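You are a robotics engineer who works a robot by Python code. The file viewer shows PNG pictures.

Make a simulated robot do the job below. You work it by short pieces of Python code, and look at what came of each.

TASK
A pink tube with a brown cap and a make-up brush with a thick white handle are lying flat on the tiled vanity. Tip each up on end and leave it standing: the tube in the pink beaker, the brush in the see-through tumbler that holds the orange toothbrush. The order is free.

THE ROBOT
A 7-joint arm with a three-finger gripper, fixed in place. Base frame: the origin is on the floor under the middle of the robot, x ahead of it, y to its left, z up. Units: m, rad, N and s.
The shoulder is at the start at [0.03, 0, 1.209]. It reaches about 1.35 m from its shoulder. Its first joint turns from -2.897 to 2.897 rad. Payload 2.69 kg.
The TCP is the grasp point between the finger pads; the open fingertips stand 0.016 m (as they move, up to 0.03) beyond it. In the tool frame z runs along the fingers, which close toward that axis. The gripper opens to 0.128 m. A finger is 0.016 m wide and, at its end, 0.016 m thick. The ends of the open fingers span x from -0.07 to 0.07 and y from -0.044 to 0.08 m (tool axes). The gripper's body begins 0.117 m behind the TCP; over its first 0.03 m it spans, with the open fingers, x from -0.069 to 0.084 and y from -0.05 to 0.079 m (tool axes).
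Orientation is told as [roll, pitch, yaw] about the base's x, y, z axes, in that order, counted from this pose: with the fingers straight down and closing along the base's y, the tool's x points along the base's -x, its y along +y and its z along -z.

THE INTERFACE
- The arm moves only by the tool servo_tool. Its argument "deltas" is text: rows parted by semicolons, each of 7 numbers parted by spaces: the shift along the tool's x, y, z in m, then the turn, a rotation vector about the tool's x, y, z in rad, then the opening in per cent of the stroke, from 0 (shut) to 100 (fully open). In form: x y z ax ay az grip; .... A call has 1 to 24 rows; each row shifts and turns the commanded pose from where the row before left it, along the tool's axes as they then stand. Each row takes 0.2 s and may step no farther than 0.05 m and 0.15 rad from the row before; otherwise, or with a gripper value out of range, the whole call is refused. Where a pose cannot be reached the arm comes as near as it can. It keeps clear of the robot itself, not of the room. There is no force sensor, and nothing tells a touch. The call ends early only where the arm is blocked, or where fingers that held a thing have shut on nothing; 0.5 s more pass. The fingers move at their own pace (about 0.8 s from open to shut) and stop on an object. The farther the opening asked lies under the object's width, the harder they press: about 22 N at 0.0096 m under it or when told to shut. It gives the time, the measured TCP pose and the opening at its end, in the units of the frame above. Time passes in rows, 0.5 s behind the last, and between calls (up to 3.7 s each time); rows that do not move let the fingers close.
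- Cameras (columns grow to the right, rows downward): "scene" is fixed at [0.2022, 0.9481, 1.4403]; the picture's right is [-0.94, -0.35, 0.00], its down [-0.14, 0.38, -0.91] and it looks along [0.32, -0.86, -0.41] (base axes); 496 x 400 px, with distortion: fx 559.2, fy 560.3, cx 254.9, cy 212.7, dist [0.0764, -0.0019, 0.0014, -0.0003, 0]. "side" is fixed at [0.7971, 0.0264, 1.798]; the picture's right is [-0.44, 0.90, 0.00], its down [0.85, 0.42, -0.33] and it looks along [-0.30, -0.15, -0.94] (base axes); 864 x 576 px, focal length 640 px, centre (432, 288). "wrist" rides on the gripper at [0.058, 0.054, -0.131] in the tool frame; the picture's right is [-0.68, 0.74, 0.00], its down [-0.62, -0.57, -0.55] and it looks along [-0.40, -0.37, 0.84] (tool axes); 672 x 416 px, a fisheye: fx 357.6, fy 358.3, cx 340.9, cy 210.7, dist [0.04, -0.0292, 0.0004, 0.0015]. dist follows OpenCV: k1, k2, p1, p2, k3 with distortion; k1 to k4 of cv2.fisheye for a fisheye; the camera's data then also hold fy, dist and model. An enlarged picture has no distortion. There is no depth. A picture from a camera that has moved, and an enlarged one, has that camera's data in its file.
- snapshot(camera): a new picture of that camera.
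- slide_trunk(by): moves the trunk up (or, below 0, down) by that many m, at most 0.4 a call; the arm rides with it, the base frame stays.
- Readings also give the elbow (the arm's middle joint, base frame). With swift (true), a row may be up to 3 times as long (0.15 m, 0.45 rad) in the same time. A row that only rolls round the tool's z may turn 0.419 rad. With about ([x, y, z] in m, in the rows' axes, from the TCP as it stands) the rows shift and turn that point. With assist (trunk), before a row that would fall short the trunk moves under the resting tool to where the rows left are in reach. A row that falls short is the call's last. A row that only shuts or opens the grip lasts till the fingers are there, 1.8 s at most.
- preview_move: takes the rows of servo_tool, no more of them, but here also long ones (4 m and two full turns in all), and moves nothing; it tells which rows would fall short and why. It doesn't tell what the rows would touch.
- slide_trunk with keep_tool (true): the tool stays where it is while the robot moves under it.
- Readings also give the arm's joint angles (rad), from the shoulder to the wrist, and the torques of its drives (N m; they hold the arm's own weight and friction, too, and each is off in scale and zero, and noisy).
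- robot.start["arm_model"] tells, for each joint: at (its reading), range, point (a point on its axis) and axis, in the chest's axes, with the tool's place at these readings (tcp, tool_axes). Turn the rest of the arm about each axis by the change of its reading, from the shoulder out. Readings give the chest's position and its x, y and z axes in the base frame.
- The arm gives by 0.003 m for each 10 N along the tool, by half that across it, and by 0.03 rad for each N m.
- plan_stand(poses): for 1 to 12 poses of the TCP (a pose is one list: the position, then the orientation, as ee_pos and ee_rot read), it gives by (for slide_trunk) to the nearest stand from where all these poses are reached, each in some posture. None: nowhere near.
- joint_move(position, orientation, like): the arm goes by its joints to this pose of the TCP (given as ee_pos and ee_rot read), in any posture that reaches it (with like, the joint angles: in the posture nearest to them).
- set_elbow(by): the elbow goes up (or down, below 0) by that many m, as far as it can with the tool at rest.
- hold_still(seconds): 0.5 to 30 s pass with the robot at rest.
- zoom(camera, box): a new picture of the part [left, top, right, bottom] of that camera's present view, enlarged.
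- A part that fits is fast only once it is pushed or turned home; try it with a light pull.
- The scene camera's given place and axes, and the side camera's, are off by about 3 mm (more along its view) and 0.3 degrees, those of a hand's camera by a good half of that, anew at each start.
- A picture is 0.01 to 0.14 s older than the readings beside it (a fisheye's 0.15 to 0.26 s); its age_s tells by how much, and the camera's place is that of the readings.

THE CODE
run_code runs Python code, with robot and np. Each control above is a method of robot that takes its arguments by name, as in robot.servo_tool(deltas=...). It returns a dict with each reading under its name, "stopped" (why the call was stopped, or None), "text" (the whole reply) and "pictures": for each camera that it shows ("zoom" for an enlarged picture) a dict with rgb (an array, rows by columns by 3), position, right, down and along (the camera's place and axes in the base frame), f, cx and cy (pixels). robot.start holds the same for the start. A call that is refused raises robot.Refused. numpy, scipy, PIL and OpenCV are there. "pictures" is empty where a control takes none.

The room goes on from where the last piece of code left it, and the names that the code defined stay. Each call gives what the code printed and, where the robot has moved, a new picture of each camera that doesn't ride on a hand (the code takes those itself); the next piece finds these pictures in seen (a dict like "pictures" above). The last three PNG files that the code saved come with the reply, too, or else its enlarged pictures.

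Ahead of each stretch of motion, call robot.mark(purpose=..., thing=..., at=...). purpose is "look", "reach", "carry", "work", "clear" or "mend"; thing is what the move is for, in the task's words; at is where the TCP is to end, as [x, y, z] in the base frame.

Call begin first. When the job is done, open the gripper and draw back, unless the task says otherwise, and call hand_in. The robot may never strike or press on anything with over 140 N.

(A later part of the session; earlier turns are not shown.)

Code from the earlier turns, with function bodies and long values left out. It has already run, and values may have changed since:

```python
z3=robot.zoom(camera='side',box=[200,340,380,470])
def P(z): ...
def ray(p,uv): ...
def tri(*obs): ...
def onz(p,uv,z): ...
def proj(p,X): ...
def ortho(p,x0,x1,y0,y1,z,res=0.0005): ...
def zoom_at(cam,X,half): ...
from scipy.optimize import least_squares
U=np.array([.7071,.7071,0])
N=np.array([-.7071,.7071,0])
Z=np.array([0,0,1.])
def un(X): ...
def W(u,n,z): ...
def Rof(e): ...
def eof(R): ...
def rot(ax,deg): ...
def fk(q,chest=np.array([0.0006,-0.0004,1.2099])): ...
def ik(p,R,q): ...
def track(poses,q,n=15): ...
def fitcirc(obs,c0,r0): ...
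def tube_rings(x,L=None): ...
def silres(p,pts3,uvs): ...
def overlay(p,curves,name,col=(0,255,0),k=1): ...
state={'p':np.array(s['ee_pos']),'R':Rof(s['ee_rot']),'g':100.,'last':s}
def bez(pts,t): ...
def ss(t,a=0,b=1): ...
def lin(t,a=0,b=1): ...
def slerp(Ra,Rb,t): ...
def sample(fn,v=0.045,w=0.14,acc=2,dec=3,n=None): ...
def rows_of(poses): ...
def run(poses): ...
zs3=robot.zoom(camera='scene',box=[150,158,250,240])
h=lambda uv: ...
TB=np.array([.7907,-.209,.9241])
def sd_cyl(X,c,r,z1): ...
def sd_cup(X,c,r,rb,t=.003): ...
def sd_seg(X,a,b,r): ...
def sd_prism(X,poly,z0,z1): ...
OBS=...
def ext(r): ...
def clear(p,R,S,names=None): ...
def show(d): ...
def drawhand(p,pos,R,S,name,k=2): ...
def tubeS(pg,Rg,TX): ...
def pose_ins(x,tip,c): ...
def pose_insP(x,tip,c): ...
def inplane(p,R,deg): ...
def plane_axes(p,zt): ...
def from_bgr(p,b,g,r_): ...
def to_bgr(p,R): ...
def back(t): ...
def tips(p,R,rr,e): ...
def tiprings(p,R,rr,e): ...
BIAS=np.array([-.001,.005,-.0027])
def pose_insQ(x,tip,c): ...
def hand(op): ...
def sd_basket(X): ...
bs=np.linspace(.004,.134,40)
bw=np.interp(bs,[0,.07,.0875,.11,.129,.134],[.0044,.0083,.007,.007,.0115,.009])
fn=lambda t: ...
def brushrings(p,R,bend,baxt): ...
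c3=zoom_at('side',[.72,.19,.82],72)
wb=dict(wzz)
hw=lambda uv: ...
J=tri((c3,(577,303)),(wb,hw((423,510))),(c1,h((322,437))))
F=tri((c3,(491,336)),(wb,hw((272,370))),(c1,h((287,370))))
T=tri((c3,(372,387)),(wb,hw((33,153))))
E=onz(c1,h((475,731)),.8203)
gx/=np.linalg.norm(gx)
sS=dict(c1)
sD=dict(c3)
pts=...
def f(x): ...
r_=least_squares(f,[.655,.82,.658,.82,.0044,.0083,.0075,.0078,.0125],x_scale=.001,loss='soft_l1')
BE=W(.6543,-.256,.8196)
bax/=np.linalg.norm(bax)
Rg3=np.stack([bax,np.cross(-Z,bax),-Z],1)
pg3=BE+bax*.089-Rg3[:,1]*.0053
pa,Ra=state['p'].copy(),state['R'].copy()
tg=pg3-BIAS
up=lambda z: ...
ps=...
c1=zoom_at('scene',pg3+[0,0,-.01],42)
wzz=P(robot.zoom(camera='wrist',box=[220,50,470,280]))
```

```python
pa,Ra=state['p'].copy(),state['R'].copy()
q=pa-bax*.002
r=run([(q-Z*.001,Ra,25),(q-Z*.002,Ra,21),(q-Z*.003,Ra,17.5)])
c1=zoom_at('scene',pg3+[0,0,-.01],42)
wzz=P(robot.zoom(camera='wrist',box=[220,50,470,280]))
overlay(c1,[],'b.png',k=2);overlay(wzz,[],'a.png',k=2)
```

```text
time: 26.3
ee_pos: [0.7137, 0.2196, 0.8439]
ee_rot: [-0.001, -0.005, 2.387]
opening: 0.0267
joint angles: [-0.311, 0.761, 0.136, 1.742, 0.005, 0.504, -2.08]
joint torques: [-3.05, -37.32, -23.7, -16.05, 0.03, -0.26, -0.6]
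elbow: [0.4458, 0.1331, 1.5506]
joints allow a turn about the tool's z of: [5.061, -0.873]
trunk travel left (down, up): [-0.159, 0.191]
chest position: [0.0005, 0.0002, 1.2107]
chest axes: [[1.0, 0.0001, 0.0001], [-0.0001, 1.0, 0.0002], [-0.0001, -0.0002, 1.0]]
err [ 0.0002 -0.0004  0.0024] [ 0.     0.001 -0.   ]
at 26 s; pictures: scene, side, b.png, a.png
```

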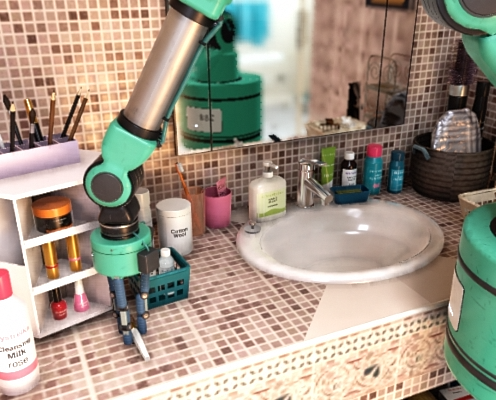

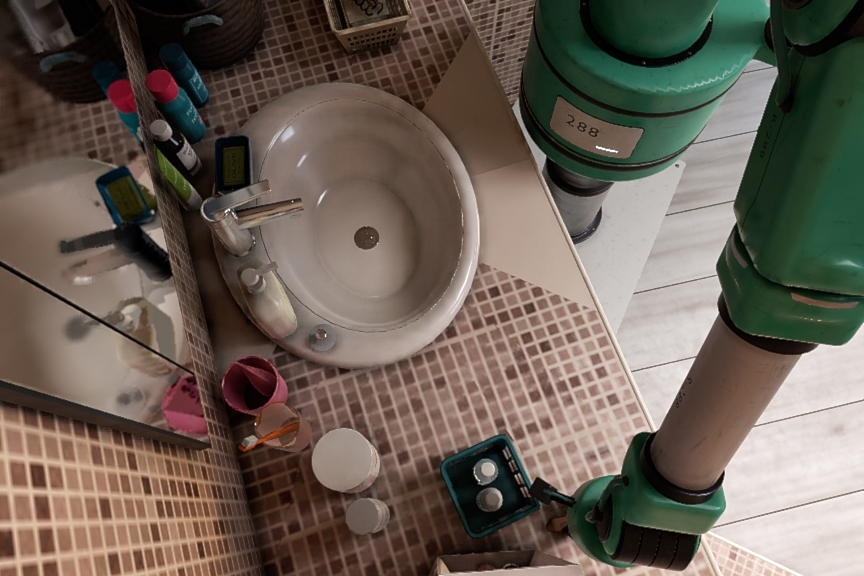

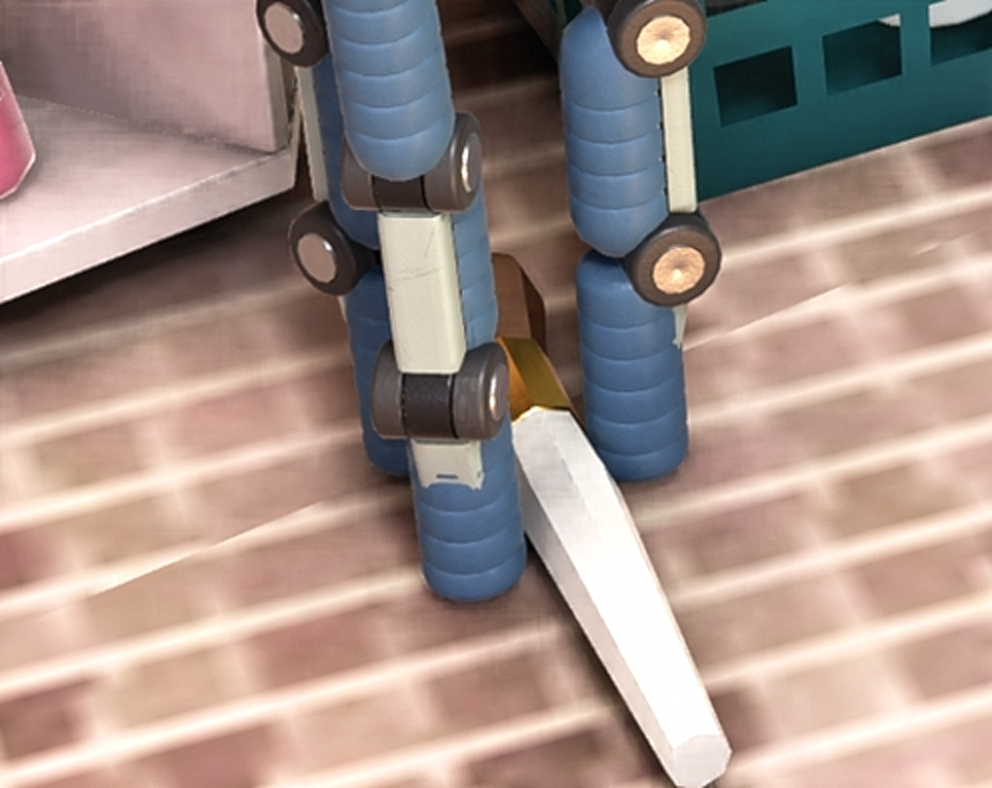

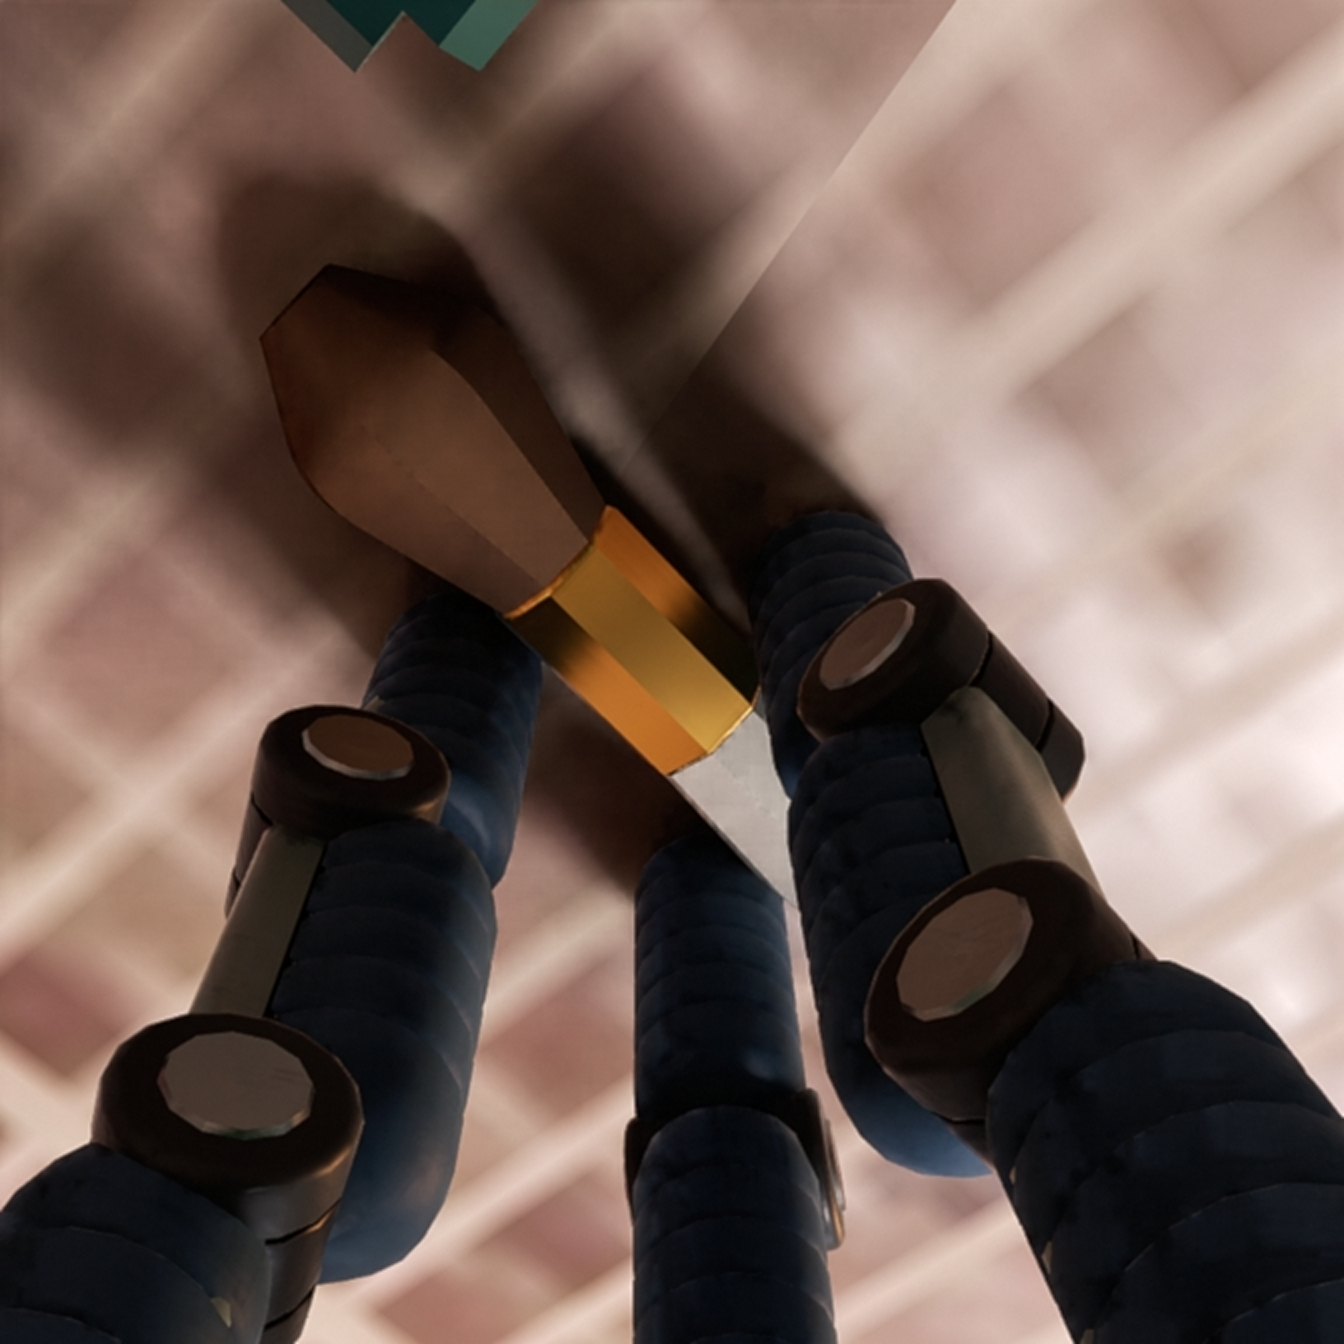

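```python
pa,Ra=state['p'].copy(),state['R'].copy();pgrip2,Rgrip2=pa.copy(),Ra.copy();wg0=wzz
baxt=np.array([1.,0,0]);bend=np.array([((BE-pa-BIAS)@Ra)[0],.0053,((BE+bax*.089-pa-BIAS)@Ra)[2]]);print(bend)
bs=np.linspace(.007,.134,40);bw=np.interp(bs,[0,.11,.129,.134],[.008,.008,.0115,.009])
BS=np.c_[bend+bs[:,None]*baxt,bw]
pB,RB=pose_ins([8,15,-48,10,7,2],bend,TB)
robot.mark(purpose='carry',thing='make-up brush with a thick white handle, to the see-through tumbler',at=[float(x) for x in pB-BIAS])
r=run([(pa+Z*d-U*e,Ra,17.5) for d,e in ((.006,0),(.016,.002),(.024,.006))])
c1=zoom_at('scene',pg3+[-.01,.01,.005],48)
wzz=P(robot.zoom(camera='wrist',box=[220,50,470,280]))
overlay(c1,brushrings(state['p']+BIAS,state['R'],bend,baxt),'b.png',k=2);overlay(wzz,[],'a.png',k=2)
```

```text
[-0.0893  0.0053  0.0216]
time: 27.4
ee_pos: [0.7093, 0.2167, 0.8644]
ee_rot: [-0.002, -0.006, 2.387]
opening: 0.0267
joint angles: [-0.307, 0.724, 0.134, 1.761, 0.01, 0.524, -2.089]
joint torques: [-2.12, -40.65, -25.59, -18.6, -0.39, -0.15, -0.54]
elbow: [0.4331, 0.1279, 1.5646]
joints allow a turn about the tool's z of: [5.061, -0.873]
trunk travel left (down, up): [-0.159, 0.191]
chest position: [0.001, 0.0006, 1.2106]
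chest axes: [[1.0, 0.0001, -0.0004], [-0.0001, 1.0, -0.0002], [0.0004, 0.0002, 1.0]]
err [-0.0002  0.0013 -0.0035] [ 0.001 -0.001  0.   ]
at 27 s; pictures: scene, side, b.png, a.png
```

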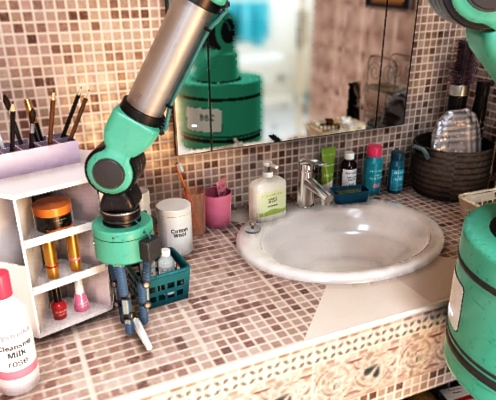

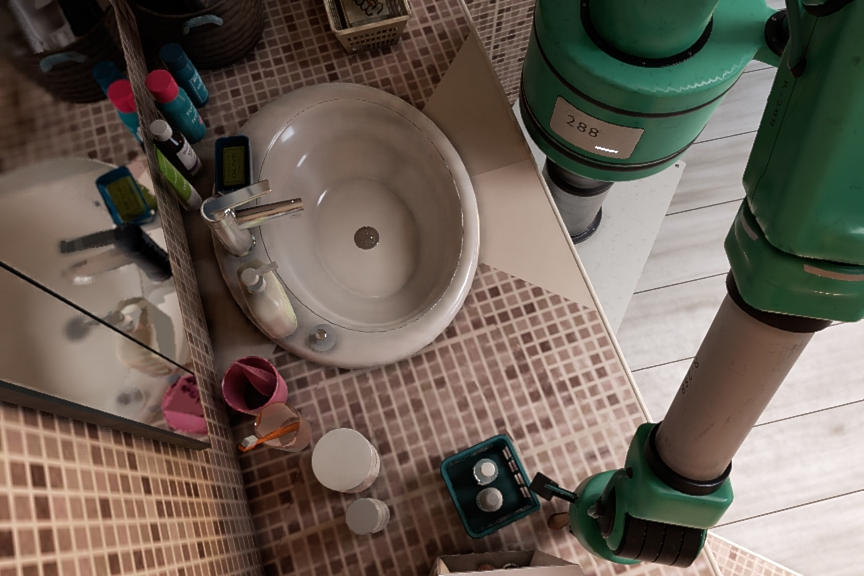

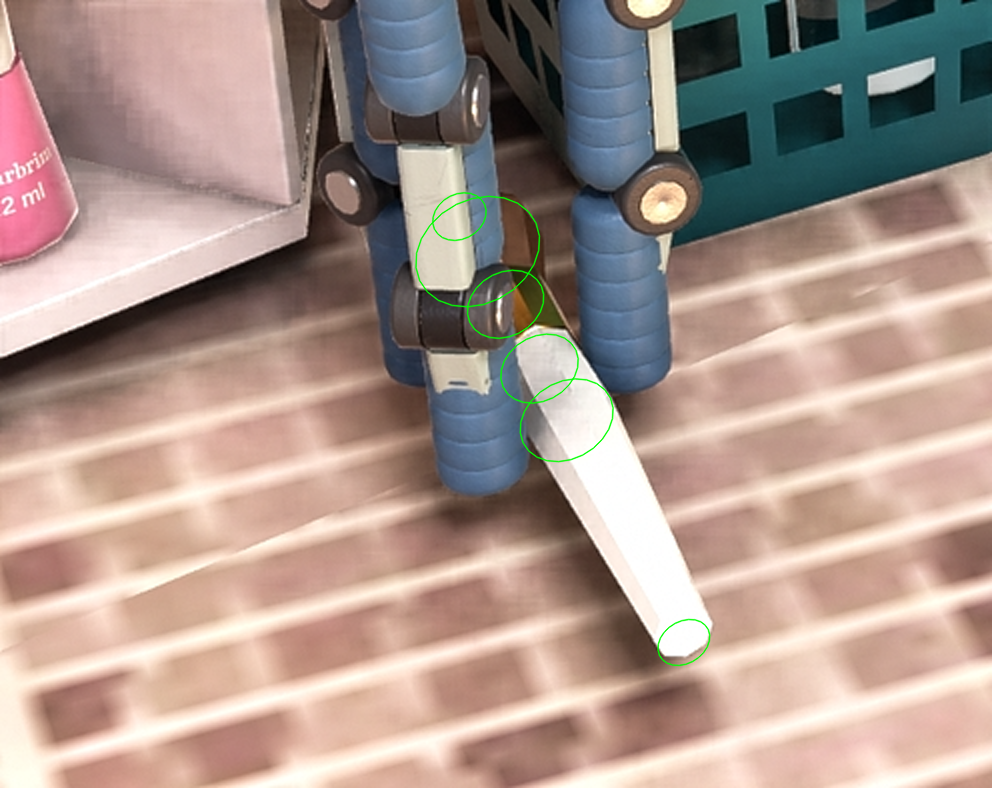

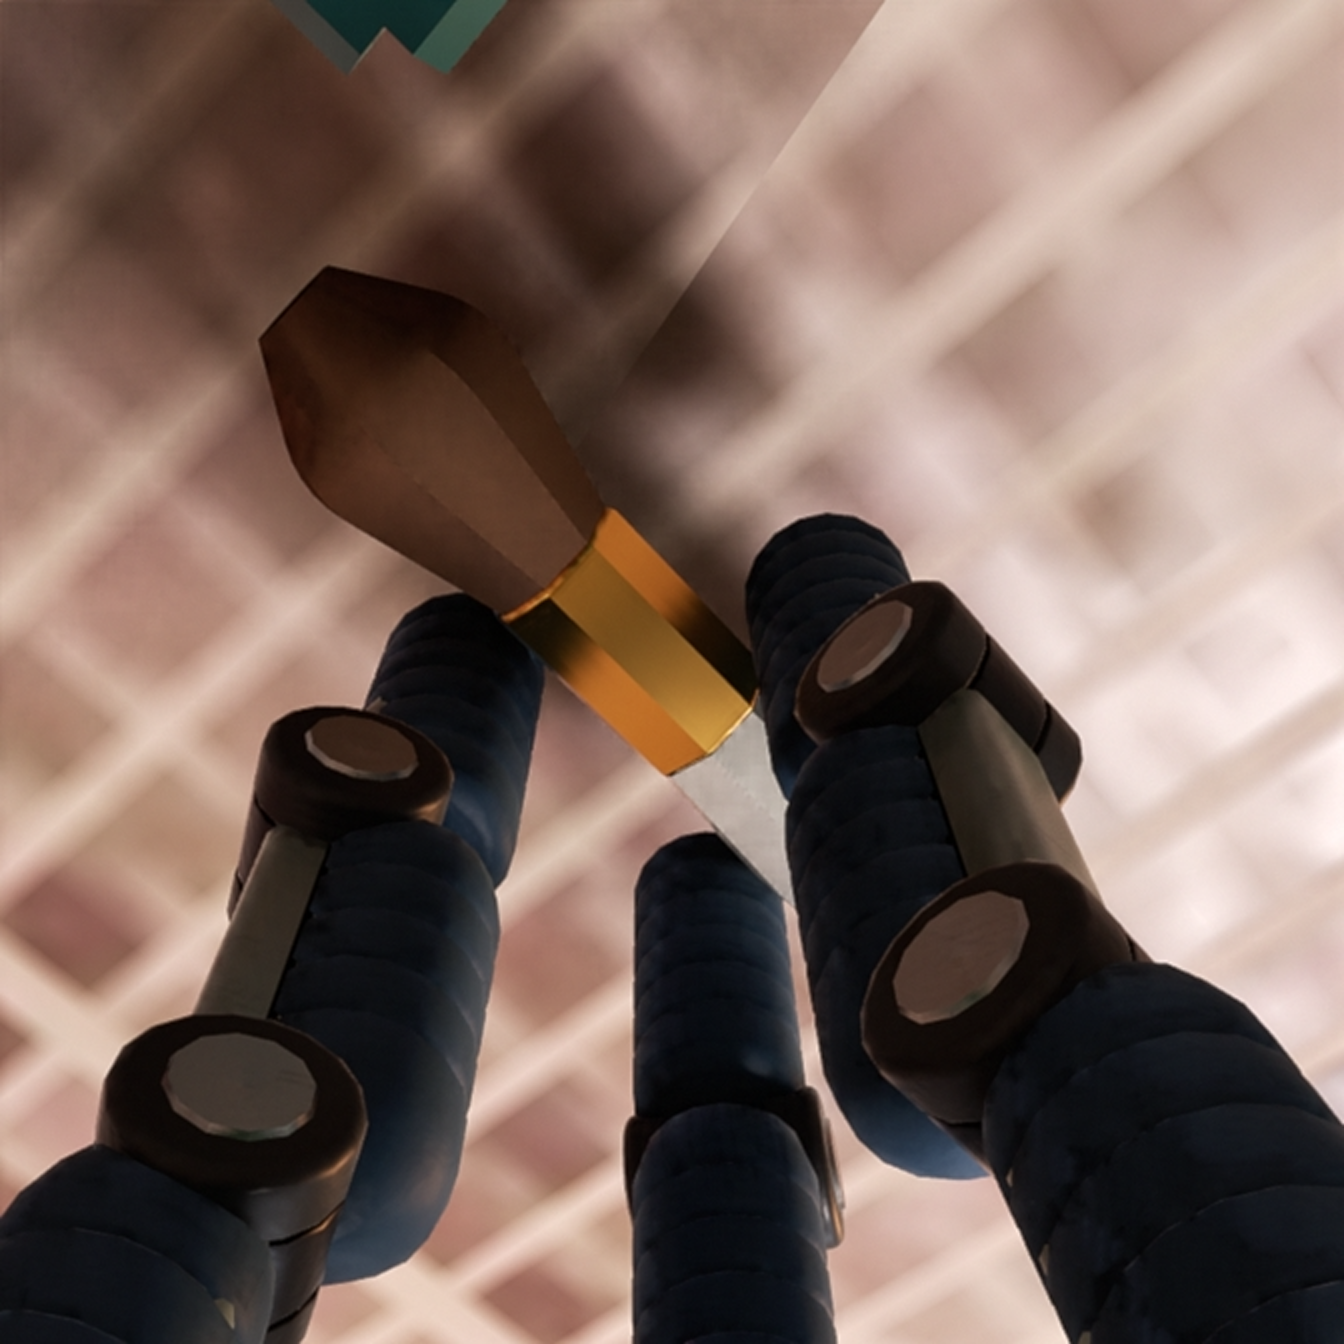

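```python
def plane(p,uvs):
    D=np.array([ray(p,uv)[1] for uv in uvs]);n_=np.linalg.svd(D)[2][-1];return n_,n_@np.array(p['position'])
n1,d1=plane(P(z3),[(280,459),(330,434),(380,413),(430,394),(470,380)])
sc3=dict(P(zs3));sc3['position']=np.array(sc3['position'])-U*.002
n2,d2=plane(sc3,[h(uv) for uv in [(303,148),(338,245),(376,355),(440,540),(503,715)]])
tbl=lambda z:np.linalg.solve(np.array([n1,n2,Z]),[d1,d2,z])+U*.0009
for z in (.819,.87,.924,.985):print(z,un(tbl(z)-TB))
TBB=tbl(.819);TBA=tbl(.987)
print('cotton',fitcirc([(P(z3),[(529,535),(665,391),(796,520),(570,432),(762,432)]),(P(zs3),[h(uv) for uv in [(73,450),(404,447),(240,384),(240,514)]])],[.7928,-.1069,.928],.042))
OBS['cotton']=lambda X:sd_cyl(X,[.7928,-.1069],.043,.9285)
HB=np.vstack([hand(.026),hand(.039)])
nm=['beaker','tumbler','tube','cotton','mirror','toothbrush']
for pitch in (0,4,8):
  for roll in (-3,0,3):
   for yaw in (10,):
    best=None
    for du in range(0,20,2):
      for dn in range(6,22,2):
        p,R=pose_ins([du,dn,-50,yaw,pitch,roll],bend,TB);a=R@baxt
        m=min(min(clear(p+d,R,BS,['tumbler','toothbrush']).values()) for d in (0*Z,-Z*.057))
        if best is None or m>best[0]:best=(m,du,dn)
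    m,du,dn=best
    for dz in range(-65,-20):
        p,R=pose_ins([du,dn,dz,yaw,pitch,roll],bend,TB)
        if min(clear(p,R,HB,nm).values())>.003:break
    print(pitch,roll,yaw,(du,dn,dz),round(m*1000,1),show(clear(p,R,HB)),show(clear(p,R,BS)),to_bgr(p,R).round())
```

```text
0.819 [-0.0088  0.0147 -0.1051]
0.87 [ 0.0022 -0.0004 -0.0541]
0.924 [ 0.0138 -0.0164 -0.0001]
0.985 [ 0.0269 -0.0345  0.0609]
cotton (array([ 0.7923, -0.1082,  0.9275,  0.0402]), np.float64(0.0012437462829218357))
0 -3 10 (10, 10, -44) 0.9 {'tumbler': 12.6, 'toothbrush': 18.9, 'cotton': 3.9} {'tumbler': 4.4, 'toothbrush': 2.3} [ 90. -34.  -3.]
0 0 10 (14, 8, -46) 1.0 {'tumbler': 11.7, 'toothbrush': 16.4, 'cotton': 3.3} {'tumbler': 3.2, 'toothbrush': 1.9} [ 90. -33.   0.]
0 3 10 (14, 10, -49) -0.1 {'tumbler': 9.3, 'toothbrush': 19.7, 'cotton': 3.1} {'tumbler': 2.3, 'toothbrush': 2.9} [ 90. -33.   3.]
4 -3 10 (12, 10, -46) 1.3 {'tumbler': 10.4, 'toothbrush': 12.0, 'cotton': 3.9} {'tumbler': 3.6, 'toothbrush': 2.4} [ 85. -33.  -0.]
4 0 10 (14, 10, -49) 0.3 {'tumbler': 8.2, 'toothbrush': 12.4, 'cotton': 3.1} {'tumbler': 2.2, 'toothbrush': 2.8} [ 85. -33.   3.]
4 3 10 (12, 14, -52) -0.7 {'tumbler': 5.9, 'toothbrush': 17.6, 'cotton': 3.0} {'tumbler': 1.3, 'toothbrush': 4.5} [ 85. -33.   6.]
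8 -3 10 (10, 14, -49) 0.5 {'tumbler': 6.4, 'toothbrush': 10.1, 'cotton': 3.1} {'tumbler': 2.4, 'toothbrush': 4.2} [ 80. -33.   2.]
8 0 10 (10, 16, -51) -0.8 {'tumbler': 5.2, 'toothbrush': 13.7, 'cotton': 3.6} {'tumbler': 1.0, 'toothbrush': 5.4} [ 81. -32.   5.]
8 3 10 (12, 16, -54) -1.9 {'tumbler': 3.0, 'toothbrush': 12.0, 'cotton': 3.3} {'tumbler': -0.0, 'toothbrush': 5.5} [ 81. -32.   8.]
at 27 s; pictures: none, as the robot has not moved
```

```python
OBS['cotton']=lambda X:sd_cyl(X,[.7923,-.1082],.0408,.9285)
pB,RB=pose_ins([13,10,-51,12,4,0],bend,TB);print(show(clear(pB,RB,HB)),show(clear(pB,RB,BS)))
hv=pB-BIAS+Z*.066
pa,Ra=state['p'].copy(),state['R'].copy()
fn=lambda t:(bez([pa,pa+Z*.15-U*.07+N*.02,hv+N*.17+U*.02+Z*.04,hv+N*.04+Z*.035,hv],t),slerp(Ra,RB,lin(t,.04,.75)),17.5)
ps=sample(fn,v=.04,w=.125)
cl=[round(min(clear(p+BIAS,R,np.vstack([hand(.027),BS])).values()),3) for p,R,g in ps];print(len(ps),cl,show(clear(hv+BIAS,RB,np.vstack([hand(.027),BS]))))
pv=robot.preview_move(deltas=rows_of(ps+[(pB-BIAS,RB,17.5)]));print(pv['text'])
if min(cl)>.011 and 'every row' in pv['text']:
    r=run(ps)
    c1=zoom_at('scene',TB+[0,0,.03],55)
    c2=zoom_at('side',TB+[-.01,.0,.03],72)
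    w2=robot.snapshot(camera='wrist')['pictures']['wrist']
    mdl=brushrings(state['p']+BIAS,state['R'],bend,baxt)+tiprings(state['p']+BIAS,state['R'],.0213,.0288)
    overlay(c1,[c+U*.001 for c in mdl],'b.png',k=2);overlay(c2,[c-U*.001 for c in mdl],'c.png');overlay(w2,[],'a.png',k=2)
```

```text
{'tumbler': 6.1, 'toothbrush': 12.4, 'cotton': 2.6} {'tumbler': 2.9, 'toothbrush': 2.0}
18 [0.02, 0.006, 0.012, 0.03, 0.035, 0.052, 0.058, 0.054, 0.054, 0.066, 0.086, 0.06, 0.04, 0.032, 0.031, 0.028, 0.02, 0.015] {'tumbler': 17.2, 'toothbrush': 15.2}
every row is in reach
at 27 s; pictures: scene, side
```

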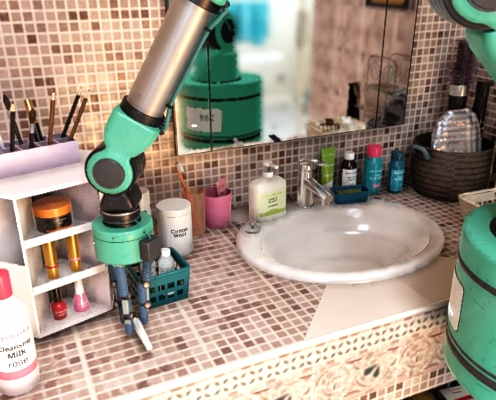

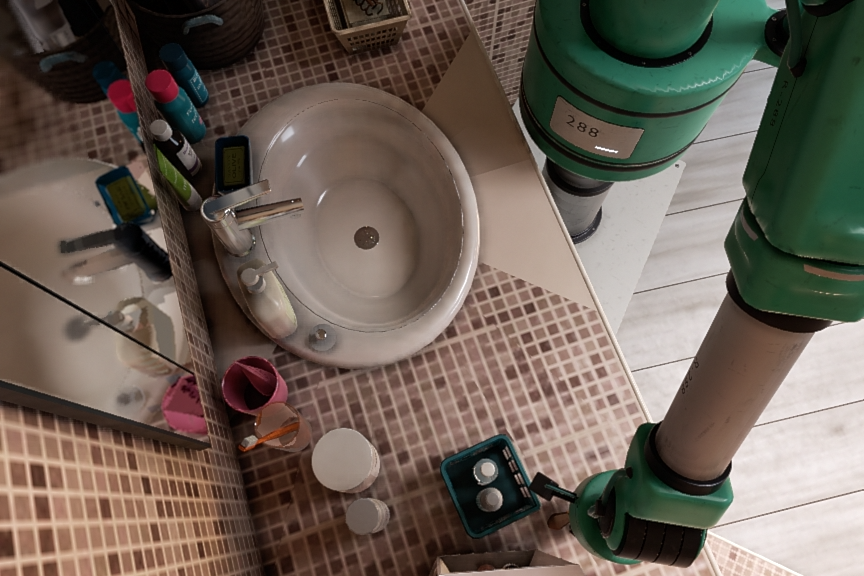

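```python
fn=lambda t:(bez([pa,pa+Z*.15-U*.02+N*.05,hv+N*.17+U*.02+Z*.04,hv+N*.04+Z*.035,hv],t),slerp(Ra,RB,lin(t,.04,.75)),17.5)
ps=sample(fn,v=.04,w=.125)
cl=[round(min(clear(p+BIAS,R,np.vstack([hand(.027),BS])).values()),3) for p,R,g in ps];print(len(ps),cl)
pv=robot.preview_move(deltas=rows_of(ps+[(pB-BIAS,RB,17.5)]));print(pv['text'])
if min(cl)>.011 and 'every row' in pv['text']:
    r=run(ps)
    c1=zoom_at('scene',TB+[0,0,.03],55)
    c2=zoom_at('side',TB+[-.01,.0,.03],72)
    w2=robot.snapshot(camera='wrist')['pictures']['wrist']
    mdl=brushrings(state['p']+BIAS,state['R'],bend,baxt)+tiprings(state['p']+BIAS,state['R'],.0213,.0288)
    overlay(c1,[c+U*.001 for c in mdl],'b.png',k=2);overlay(c2,[c-U*.001 for c in mdl],'c.png');overlay(w2,[],'a.png',k=2)
```

```text
18 [0.024, 0.016, 0.018, 0.041, 0.042, 0.054, 0.061, 0.054, 0.047, 0.057, 0.08, 0.061, 0.039, 0.032, 0.031, 0.028, 0.02, 0.015]
every row is in reach
time: 31.3
ee_pos: [0.7858, -0.1839, 1.0333]
ee_rot: [0.073, 1.505, 2.639]
opening: 0.0267
joint angles: [0.061, 0.349, 0.815, 1.754, -2.611, 1.311, -0.117]
joint torques: [-3.0, -31.84, -25.52, -14.54, -0.43, 1.52, -0.58]
elbow: [0.3905, -0.0265, 1.5381]
joints allow a turn about the tool's z of: [3.142, -2.793]
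trunk travel left (down, up): [-0.159, 0.191]
chest position: [0.0008, 0.0002, 1.2111]
chest axes: [[1.0, 0.0001, -0.0002], [-0.0001, 1.0, 0.0001], [0.0002, -0.0001, 1.0]]
err [0.0019 0.001  0.001 ] [ 0.0002  0.0042 -0.0048]
at 31 s; pictures: scene, side, b.png, c.png, a.png
```

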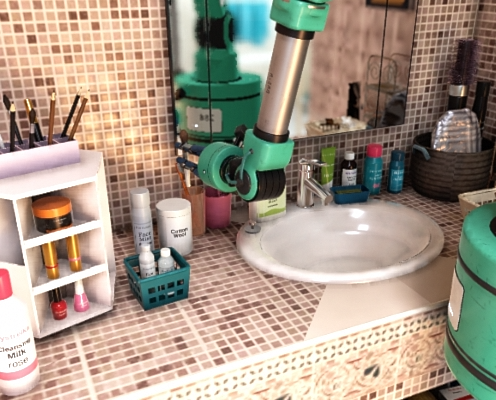

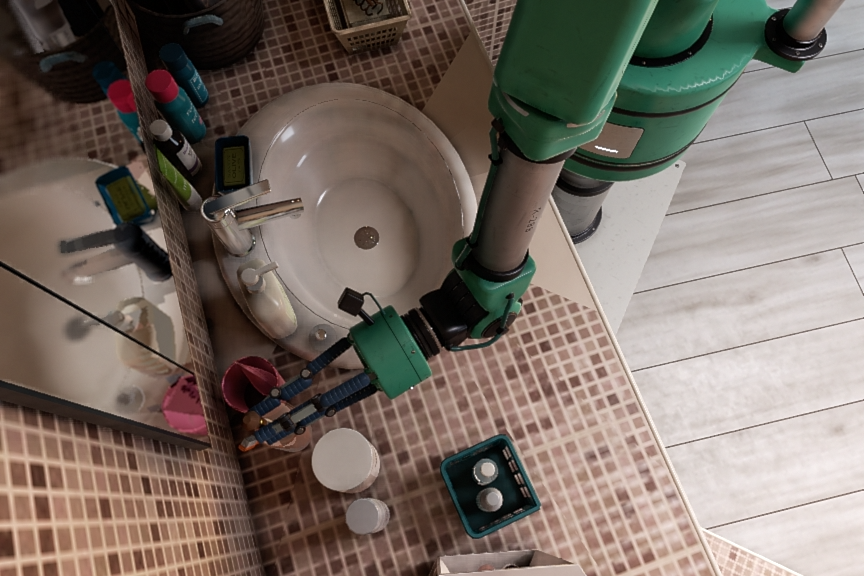

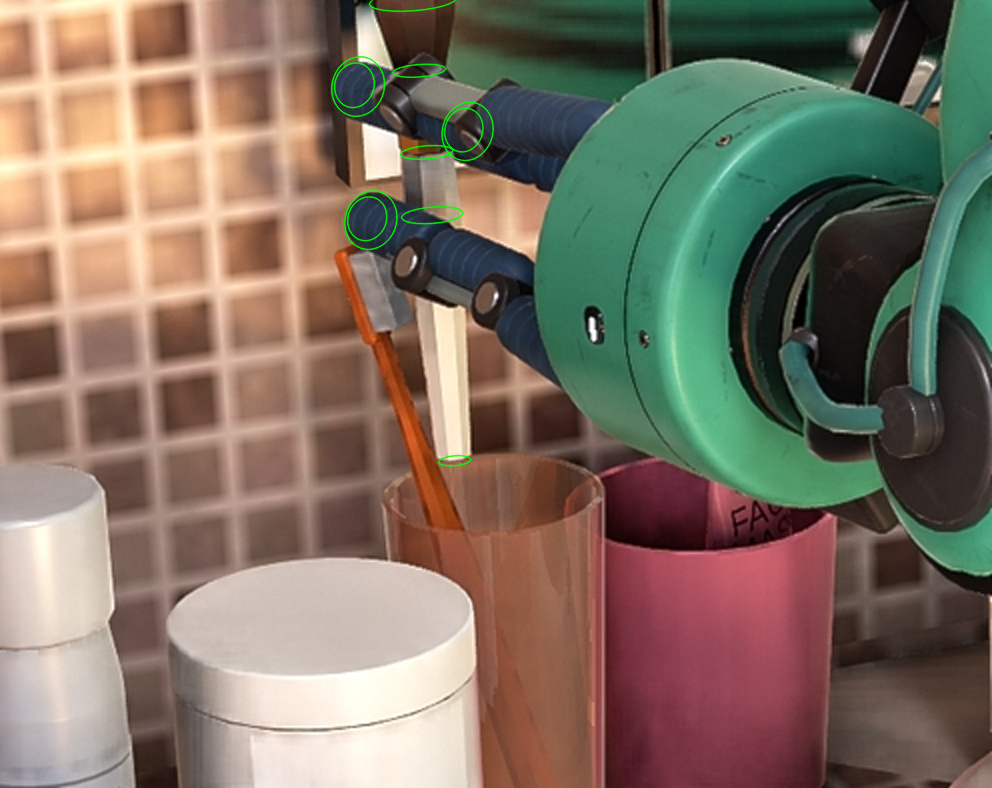

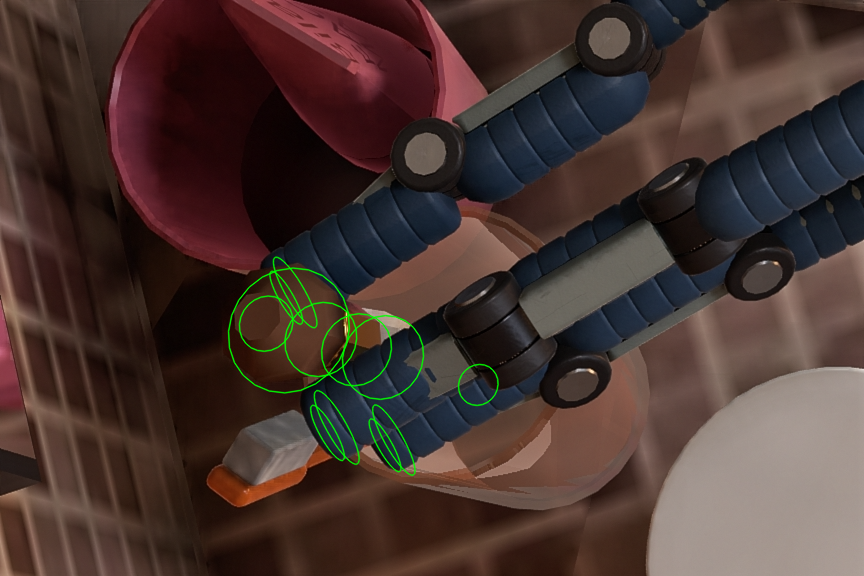

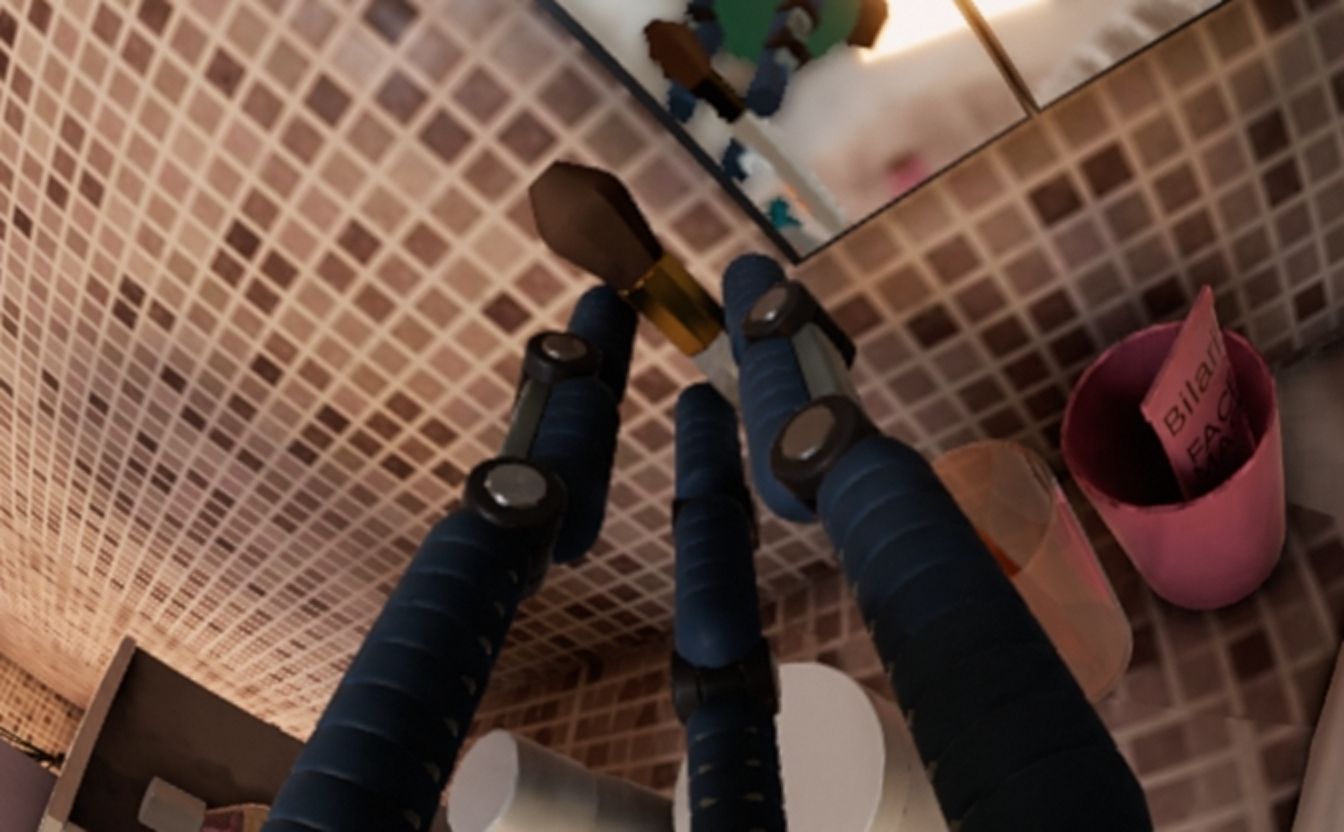

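```python
pa,Ra=state['p'].copy(),state['R'].copy()
print('foot now',un(pa+BIAS+Ra@bend-TB))
tg=TB+W(.013,.011,-.050)-Ra@bend-BIAS
ps=sample(lambda t:(pa+(tg-pa)*t,Ra,17.5),n=6,acc=1,dec=3)
print([show(clear(p+BIAS,R,np.vstack([hand(.027),BS]))) for p,R,g in ps])
r=run(ps)
print('foot now',un(state['p']+BIAS+state['R']@bend-TB),show(clear(state['p']+BIAS,state['R'],HB)))
c1=zoom_at('scene',TB+[0,0,-.005],55)
c2=zoom_at('side',TB+[-.01,.015,.02],72)
w2=robot.snapshot(camera='wrist')['pictures']['wrist']
overlay(c1,[],'b.png',k=2);overlay(c2,[],'c.png');overlay(w2,[],'a.png',k=2)
```

```text
foot now [0.0148 0.0089 0.0161]
[{'tumbler': 10.7, 'toothbrush': 14.0}, {'tumbler': 3.5, 'toothbrush': 10.8}, {'tumbler': 3.0, 'toothbrush': 7.1, 'cotton': 29.5}, {'tumbler': 2.7, 'toothbrush': 4.8, 'cotton': 18.9}, {'tumbler': 2.4, 'toothbrush': 3.5, 'cotton': 11.9}, {'tumbler': 2.3, 'toothbrush': 3.0, 'cotton': 8.3}]
time: 33.0
ee_pos: [0.7823, -0.1839, 0.9683]
ee_rot: [0.084, 1.503, 2.652]
opening: 0.0267
joint angles: [0.061, 0.461, 0.86, 1.677, -2.62, 1.381, -0.077]
joint torques: [-2.27, -33.55, -23.98, -13.35, -0.48, 1.46, -0.56]
elbow: [0.4309, -0.0247, 1.4833]
joints allow a turn about the tool's z of: [3.142, -2.967]
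trunk travel left (down, up): [-0.159, 0.191]
chest position: [0.0009, 0.0003, 1.2111]
chest axes: [[1.0, 0.0001, -0.0002], [-0.0001, 1.0, 0.0], [0.0002, 0.0, 1.0]]
err [-0.0008 -0.0002  0.0011] [ 0.002  -0.0019 -0.001 ]
foot now [ 0.0122  0.0115 -0.049 ] {'tumbler': 8.0, 'toothbrush': 14.1, 'cotton': 3.6}
at 33 s; pictures: scene, side, b.png, c.png, a.png
```

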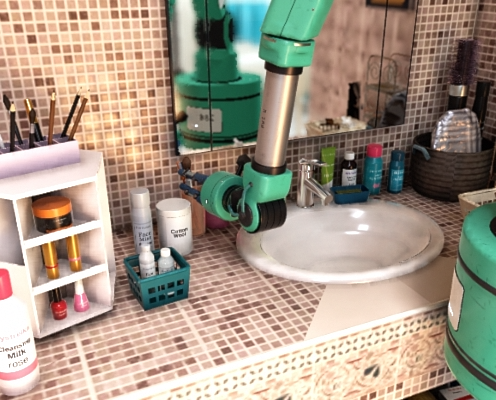

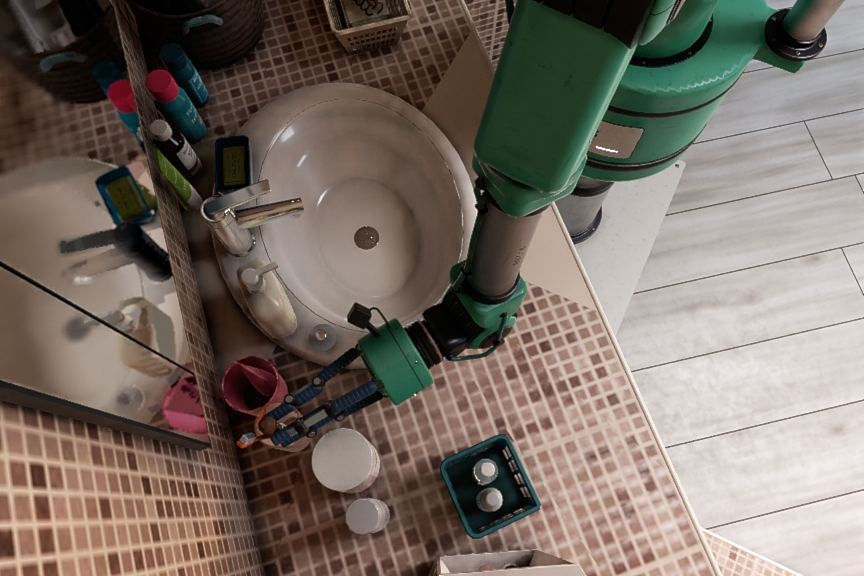

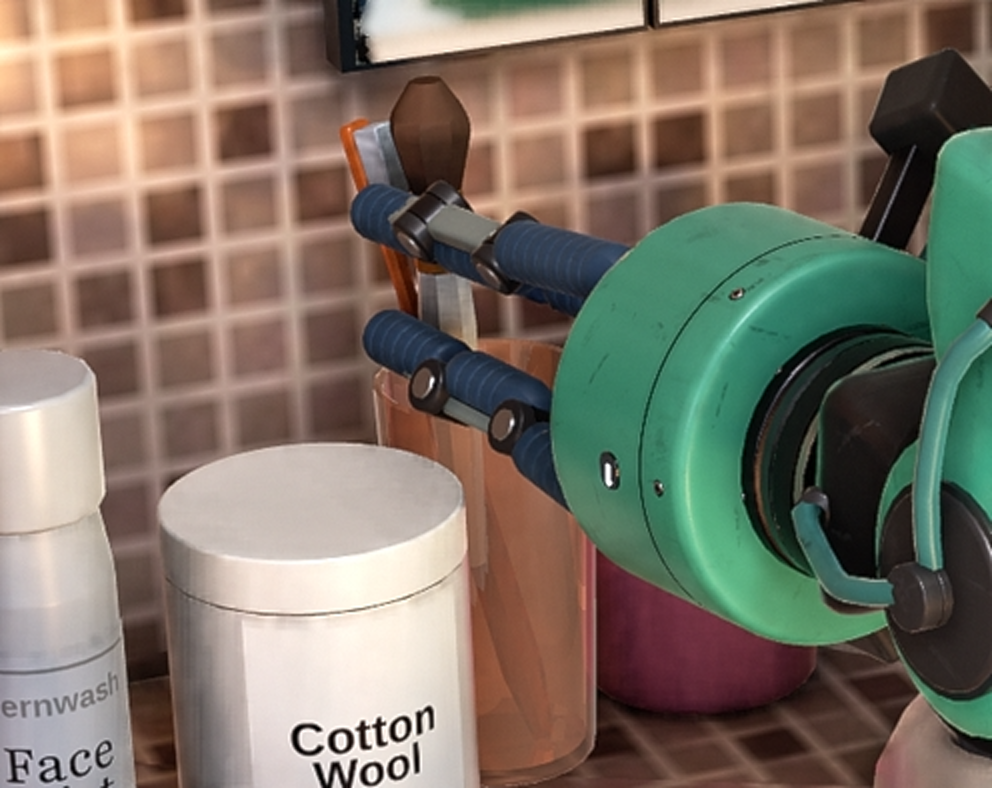

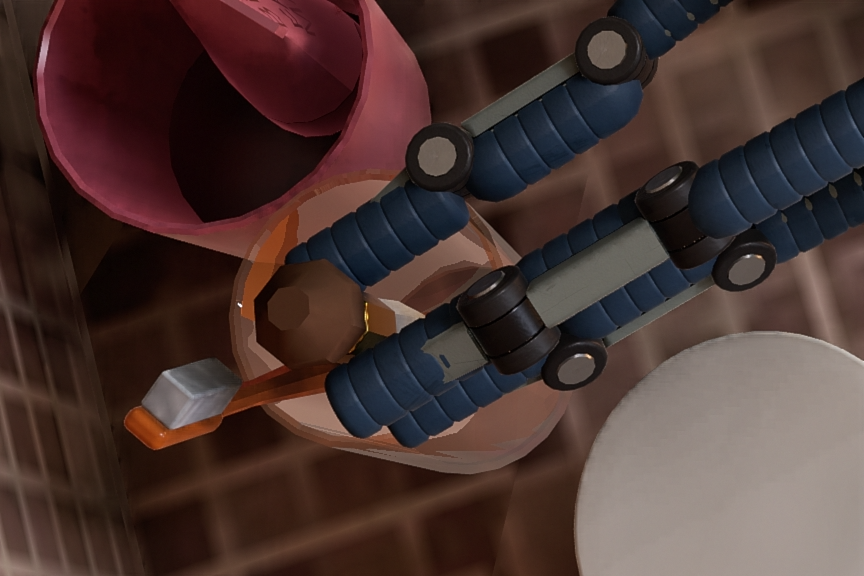

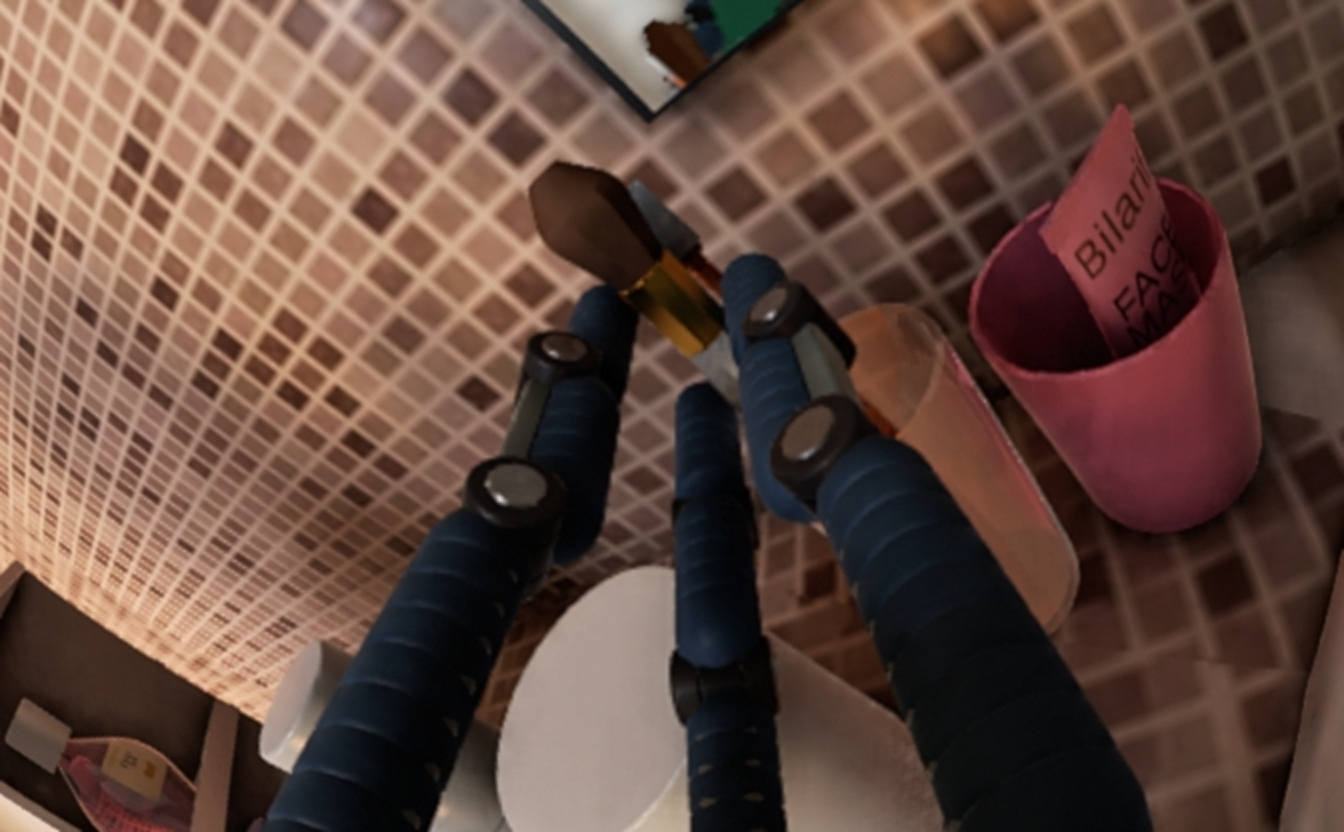

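```python
pa,Ra=state['p'].copy(),state['R'].copy()
q=pa-Z*.0045+U*.0005
print(show(clear(q+BIAS,Ra,hand(.03))))
r=run([(q,Ra,17.5),(q,Ra,22.4)])
print('foot now',un(state['p']+BIAS+state['R']@bend-TB),show(clear(state['p']+BIAS,state['R'],HB)))
c1=zoom_at('scene',TB+[0,0,-.005],55)
c2=zoom_at('side',TB+[-.01,.015,.02],72)
w2=robot.snapshot(camera='wrist')['pictures']['wrist']
overlay(c1,[],'b.png',k=2);overlay(c2,[],'c.png');overlay(w2,[],'a.png',k=2)
```

```text
{'tumbler': 7.5, 'toothbrush': 14.3, 'cotton': 4.1}
time: 33.8
ee_pos: [0.7809, -0.1846, 0.9641]
ee_rot: [0.085, 1.505, 2.651]
opening: 0.0286
joint angles: [0.061, 0.468, 0.862, 1.67, -2.62, 1.384, -0.075]
joint torques: [-2.3, -34.42, -23.78, -13.9, -0.47, 1.43, -0.57]
elbow: [0.4302, -0.0259, 1.4793]
joints allow a turn about the tool's z of: [3.142, -2.967]
trunk travel left (down, up): [-0.159, 0.191]
chest position: [0.0007, 0.0004, 1.2111]
chest axes: [[1.0, 0.0001, -0.0001], [-0.0001, 1.0, 0.0], [0.0001, 0.0, 1.0]]
err [-0.0018 -0.0011  0.0003] [-0.002   0.002   0.0002]
foot now [ 0.0107  0.0119 -0.0531] {'tumbler': 3.9, 'toothbrush': 15.5, 'cotton': 1.3}
at 34 s; pictures: scene, side, b.png, c.png, a.png
```

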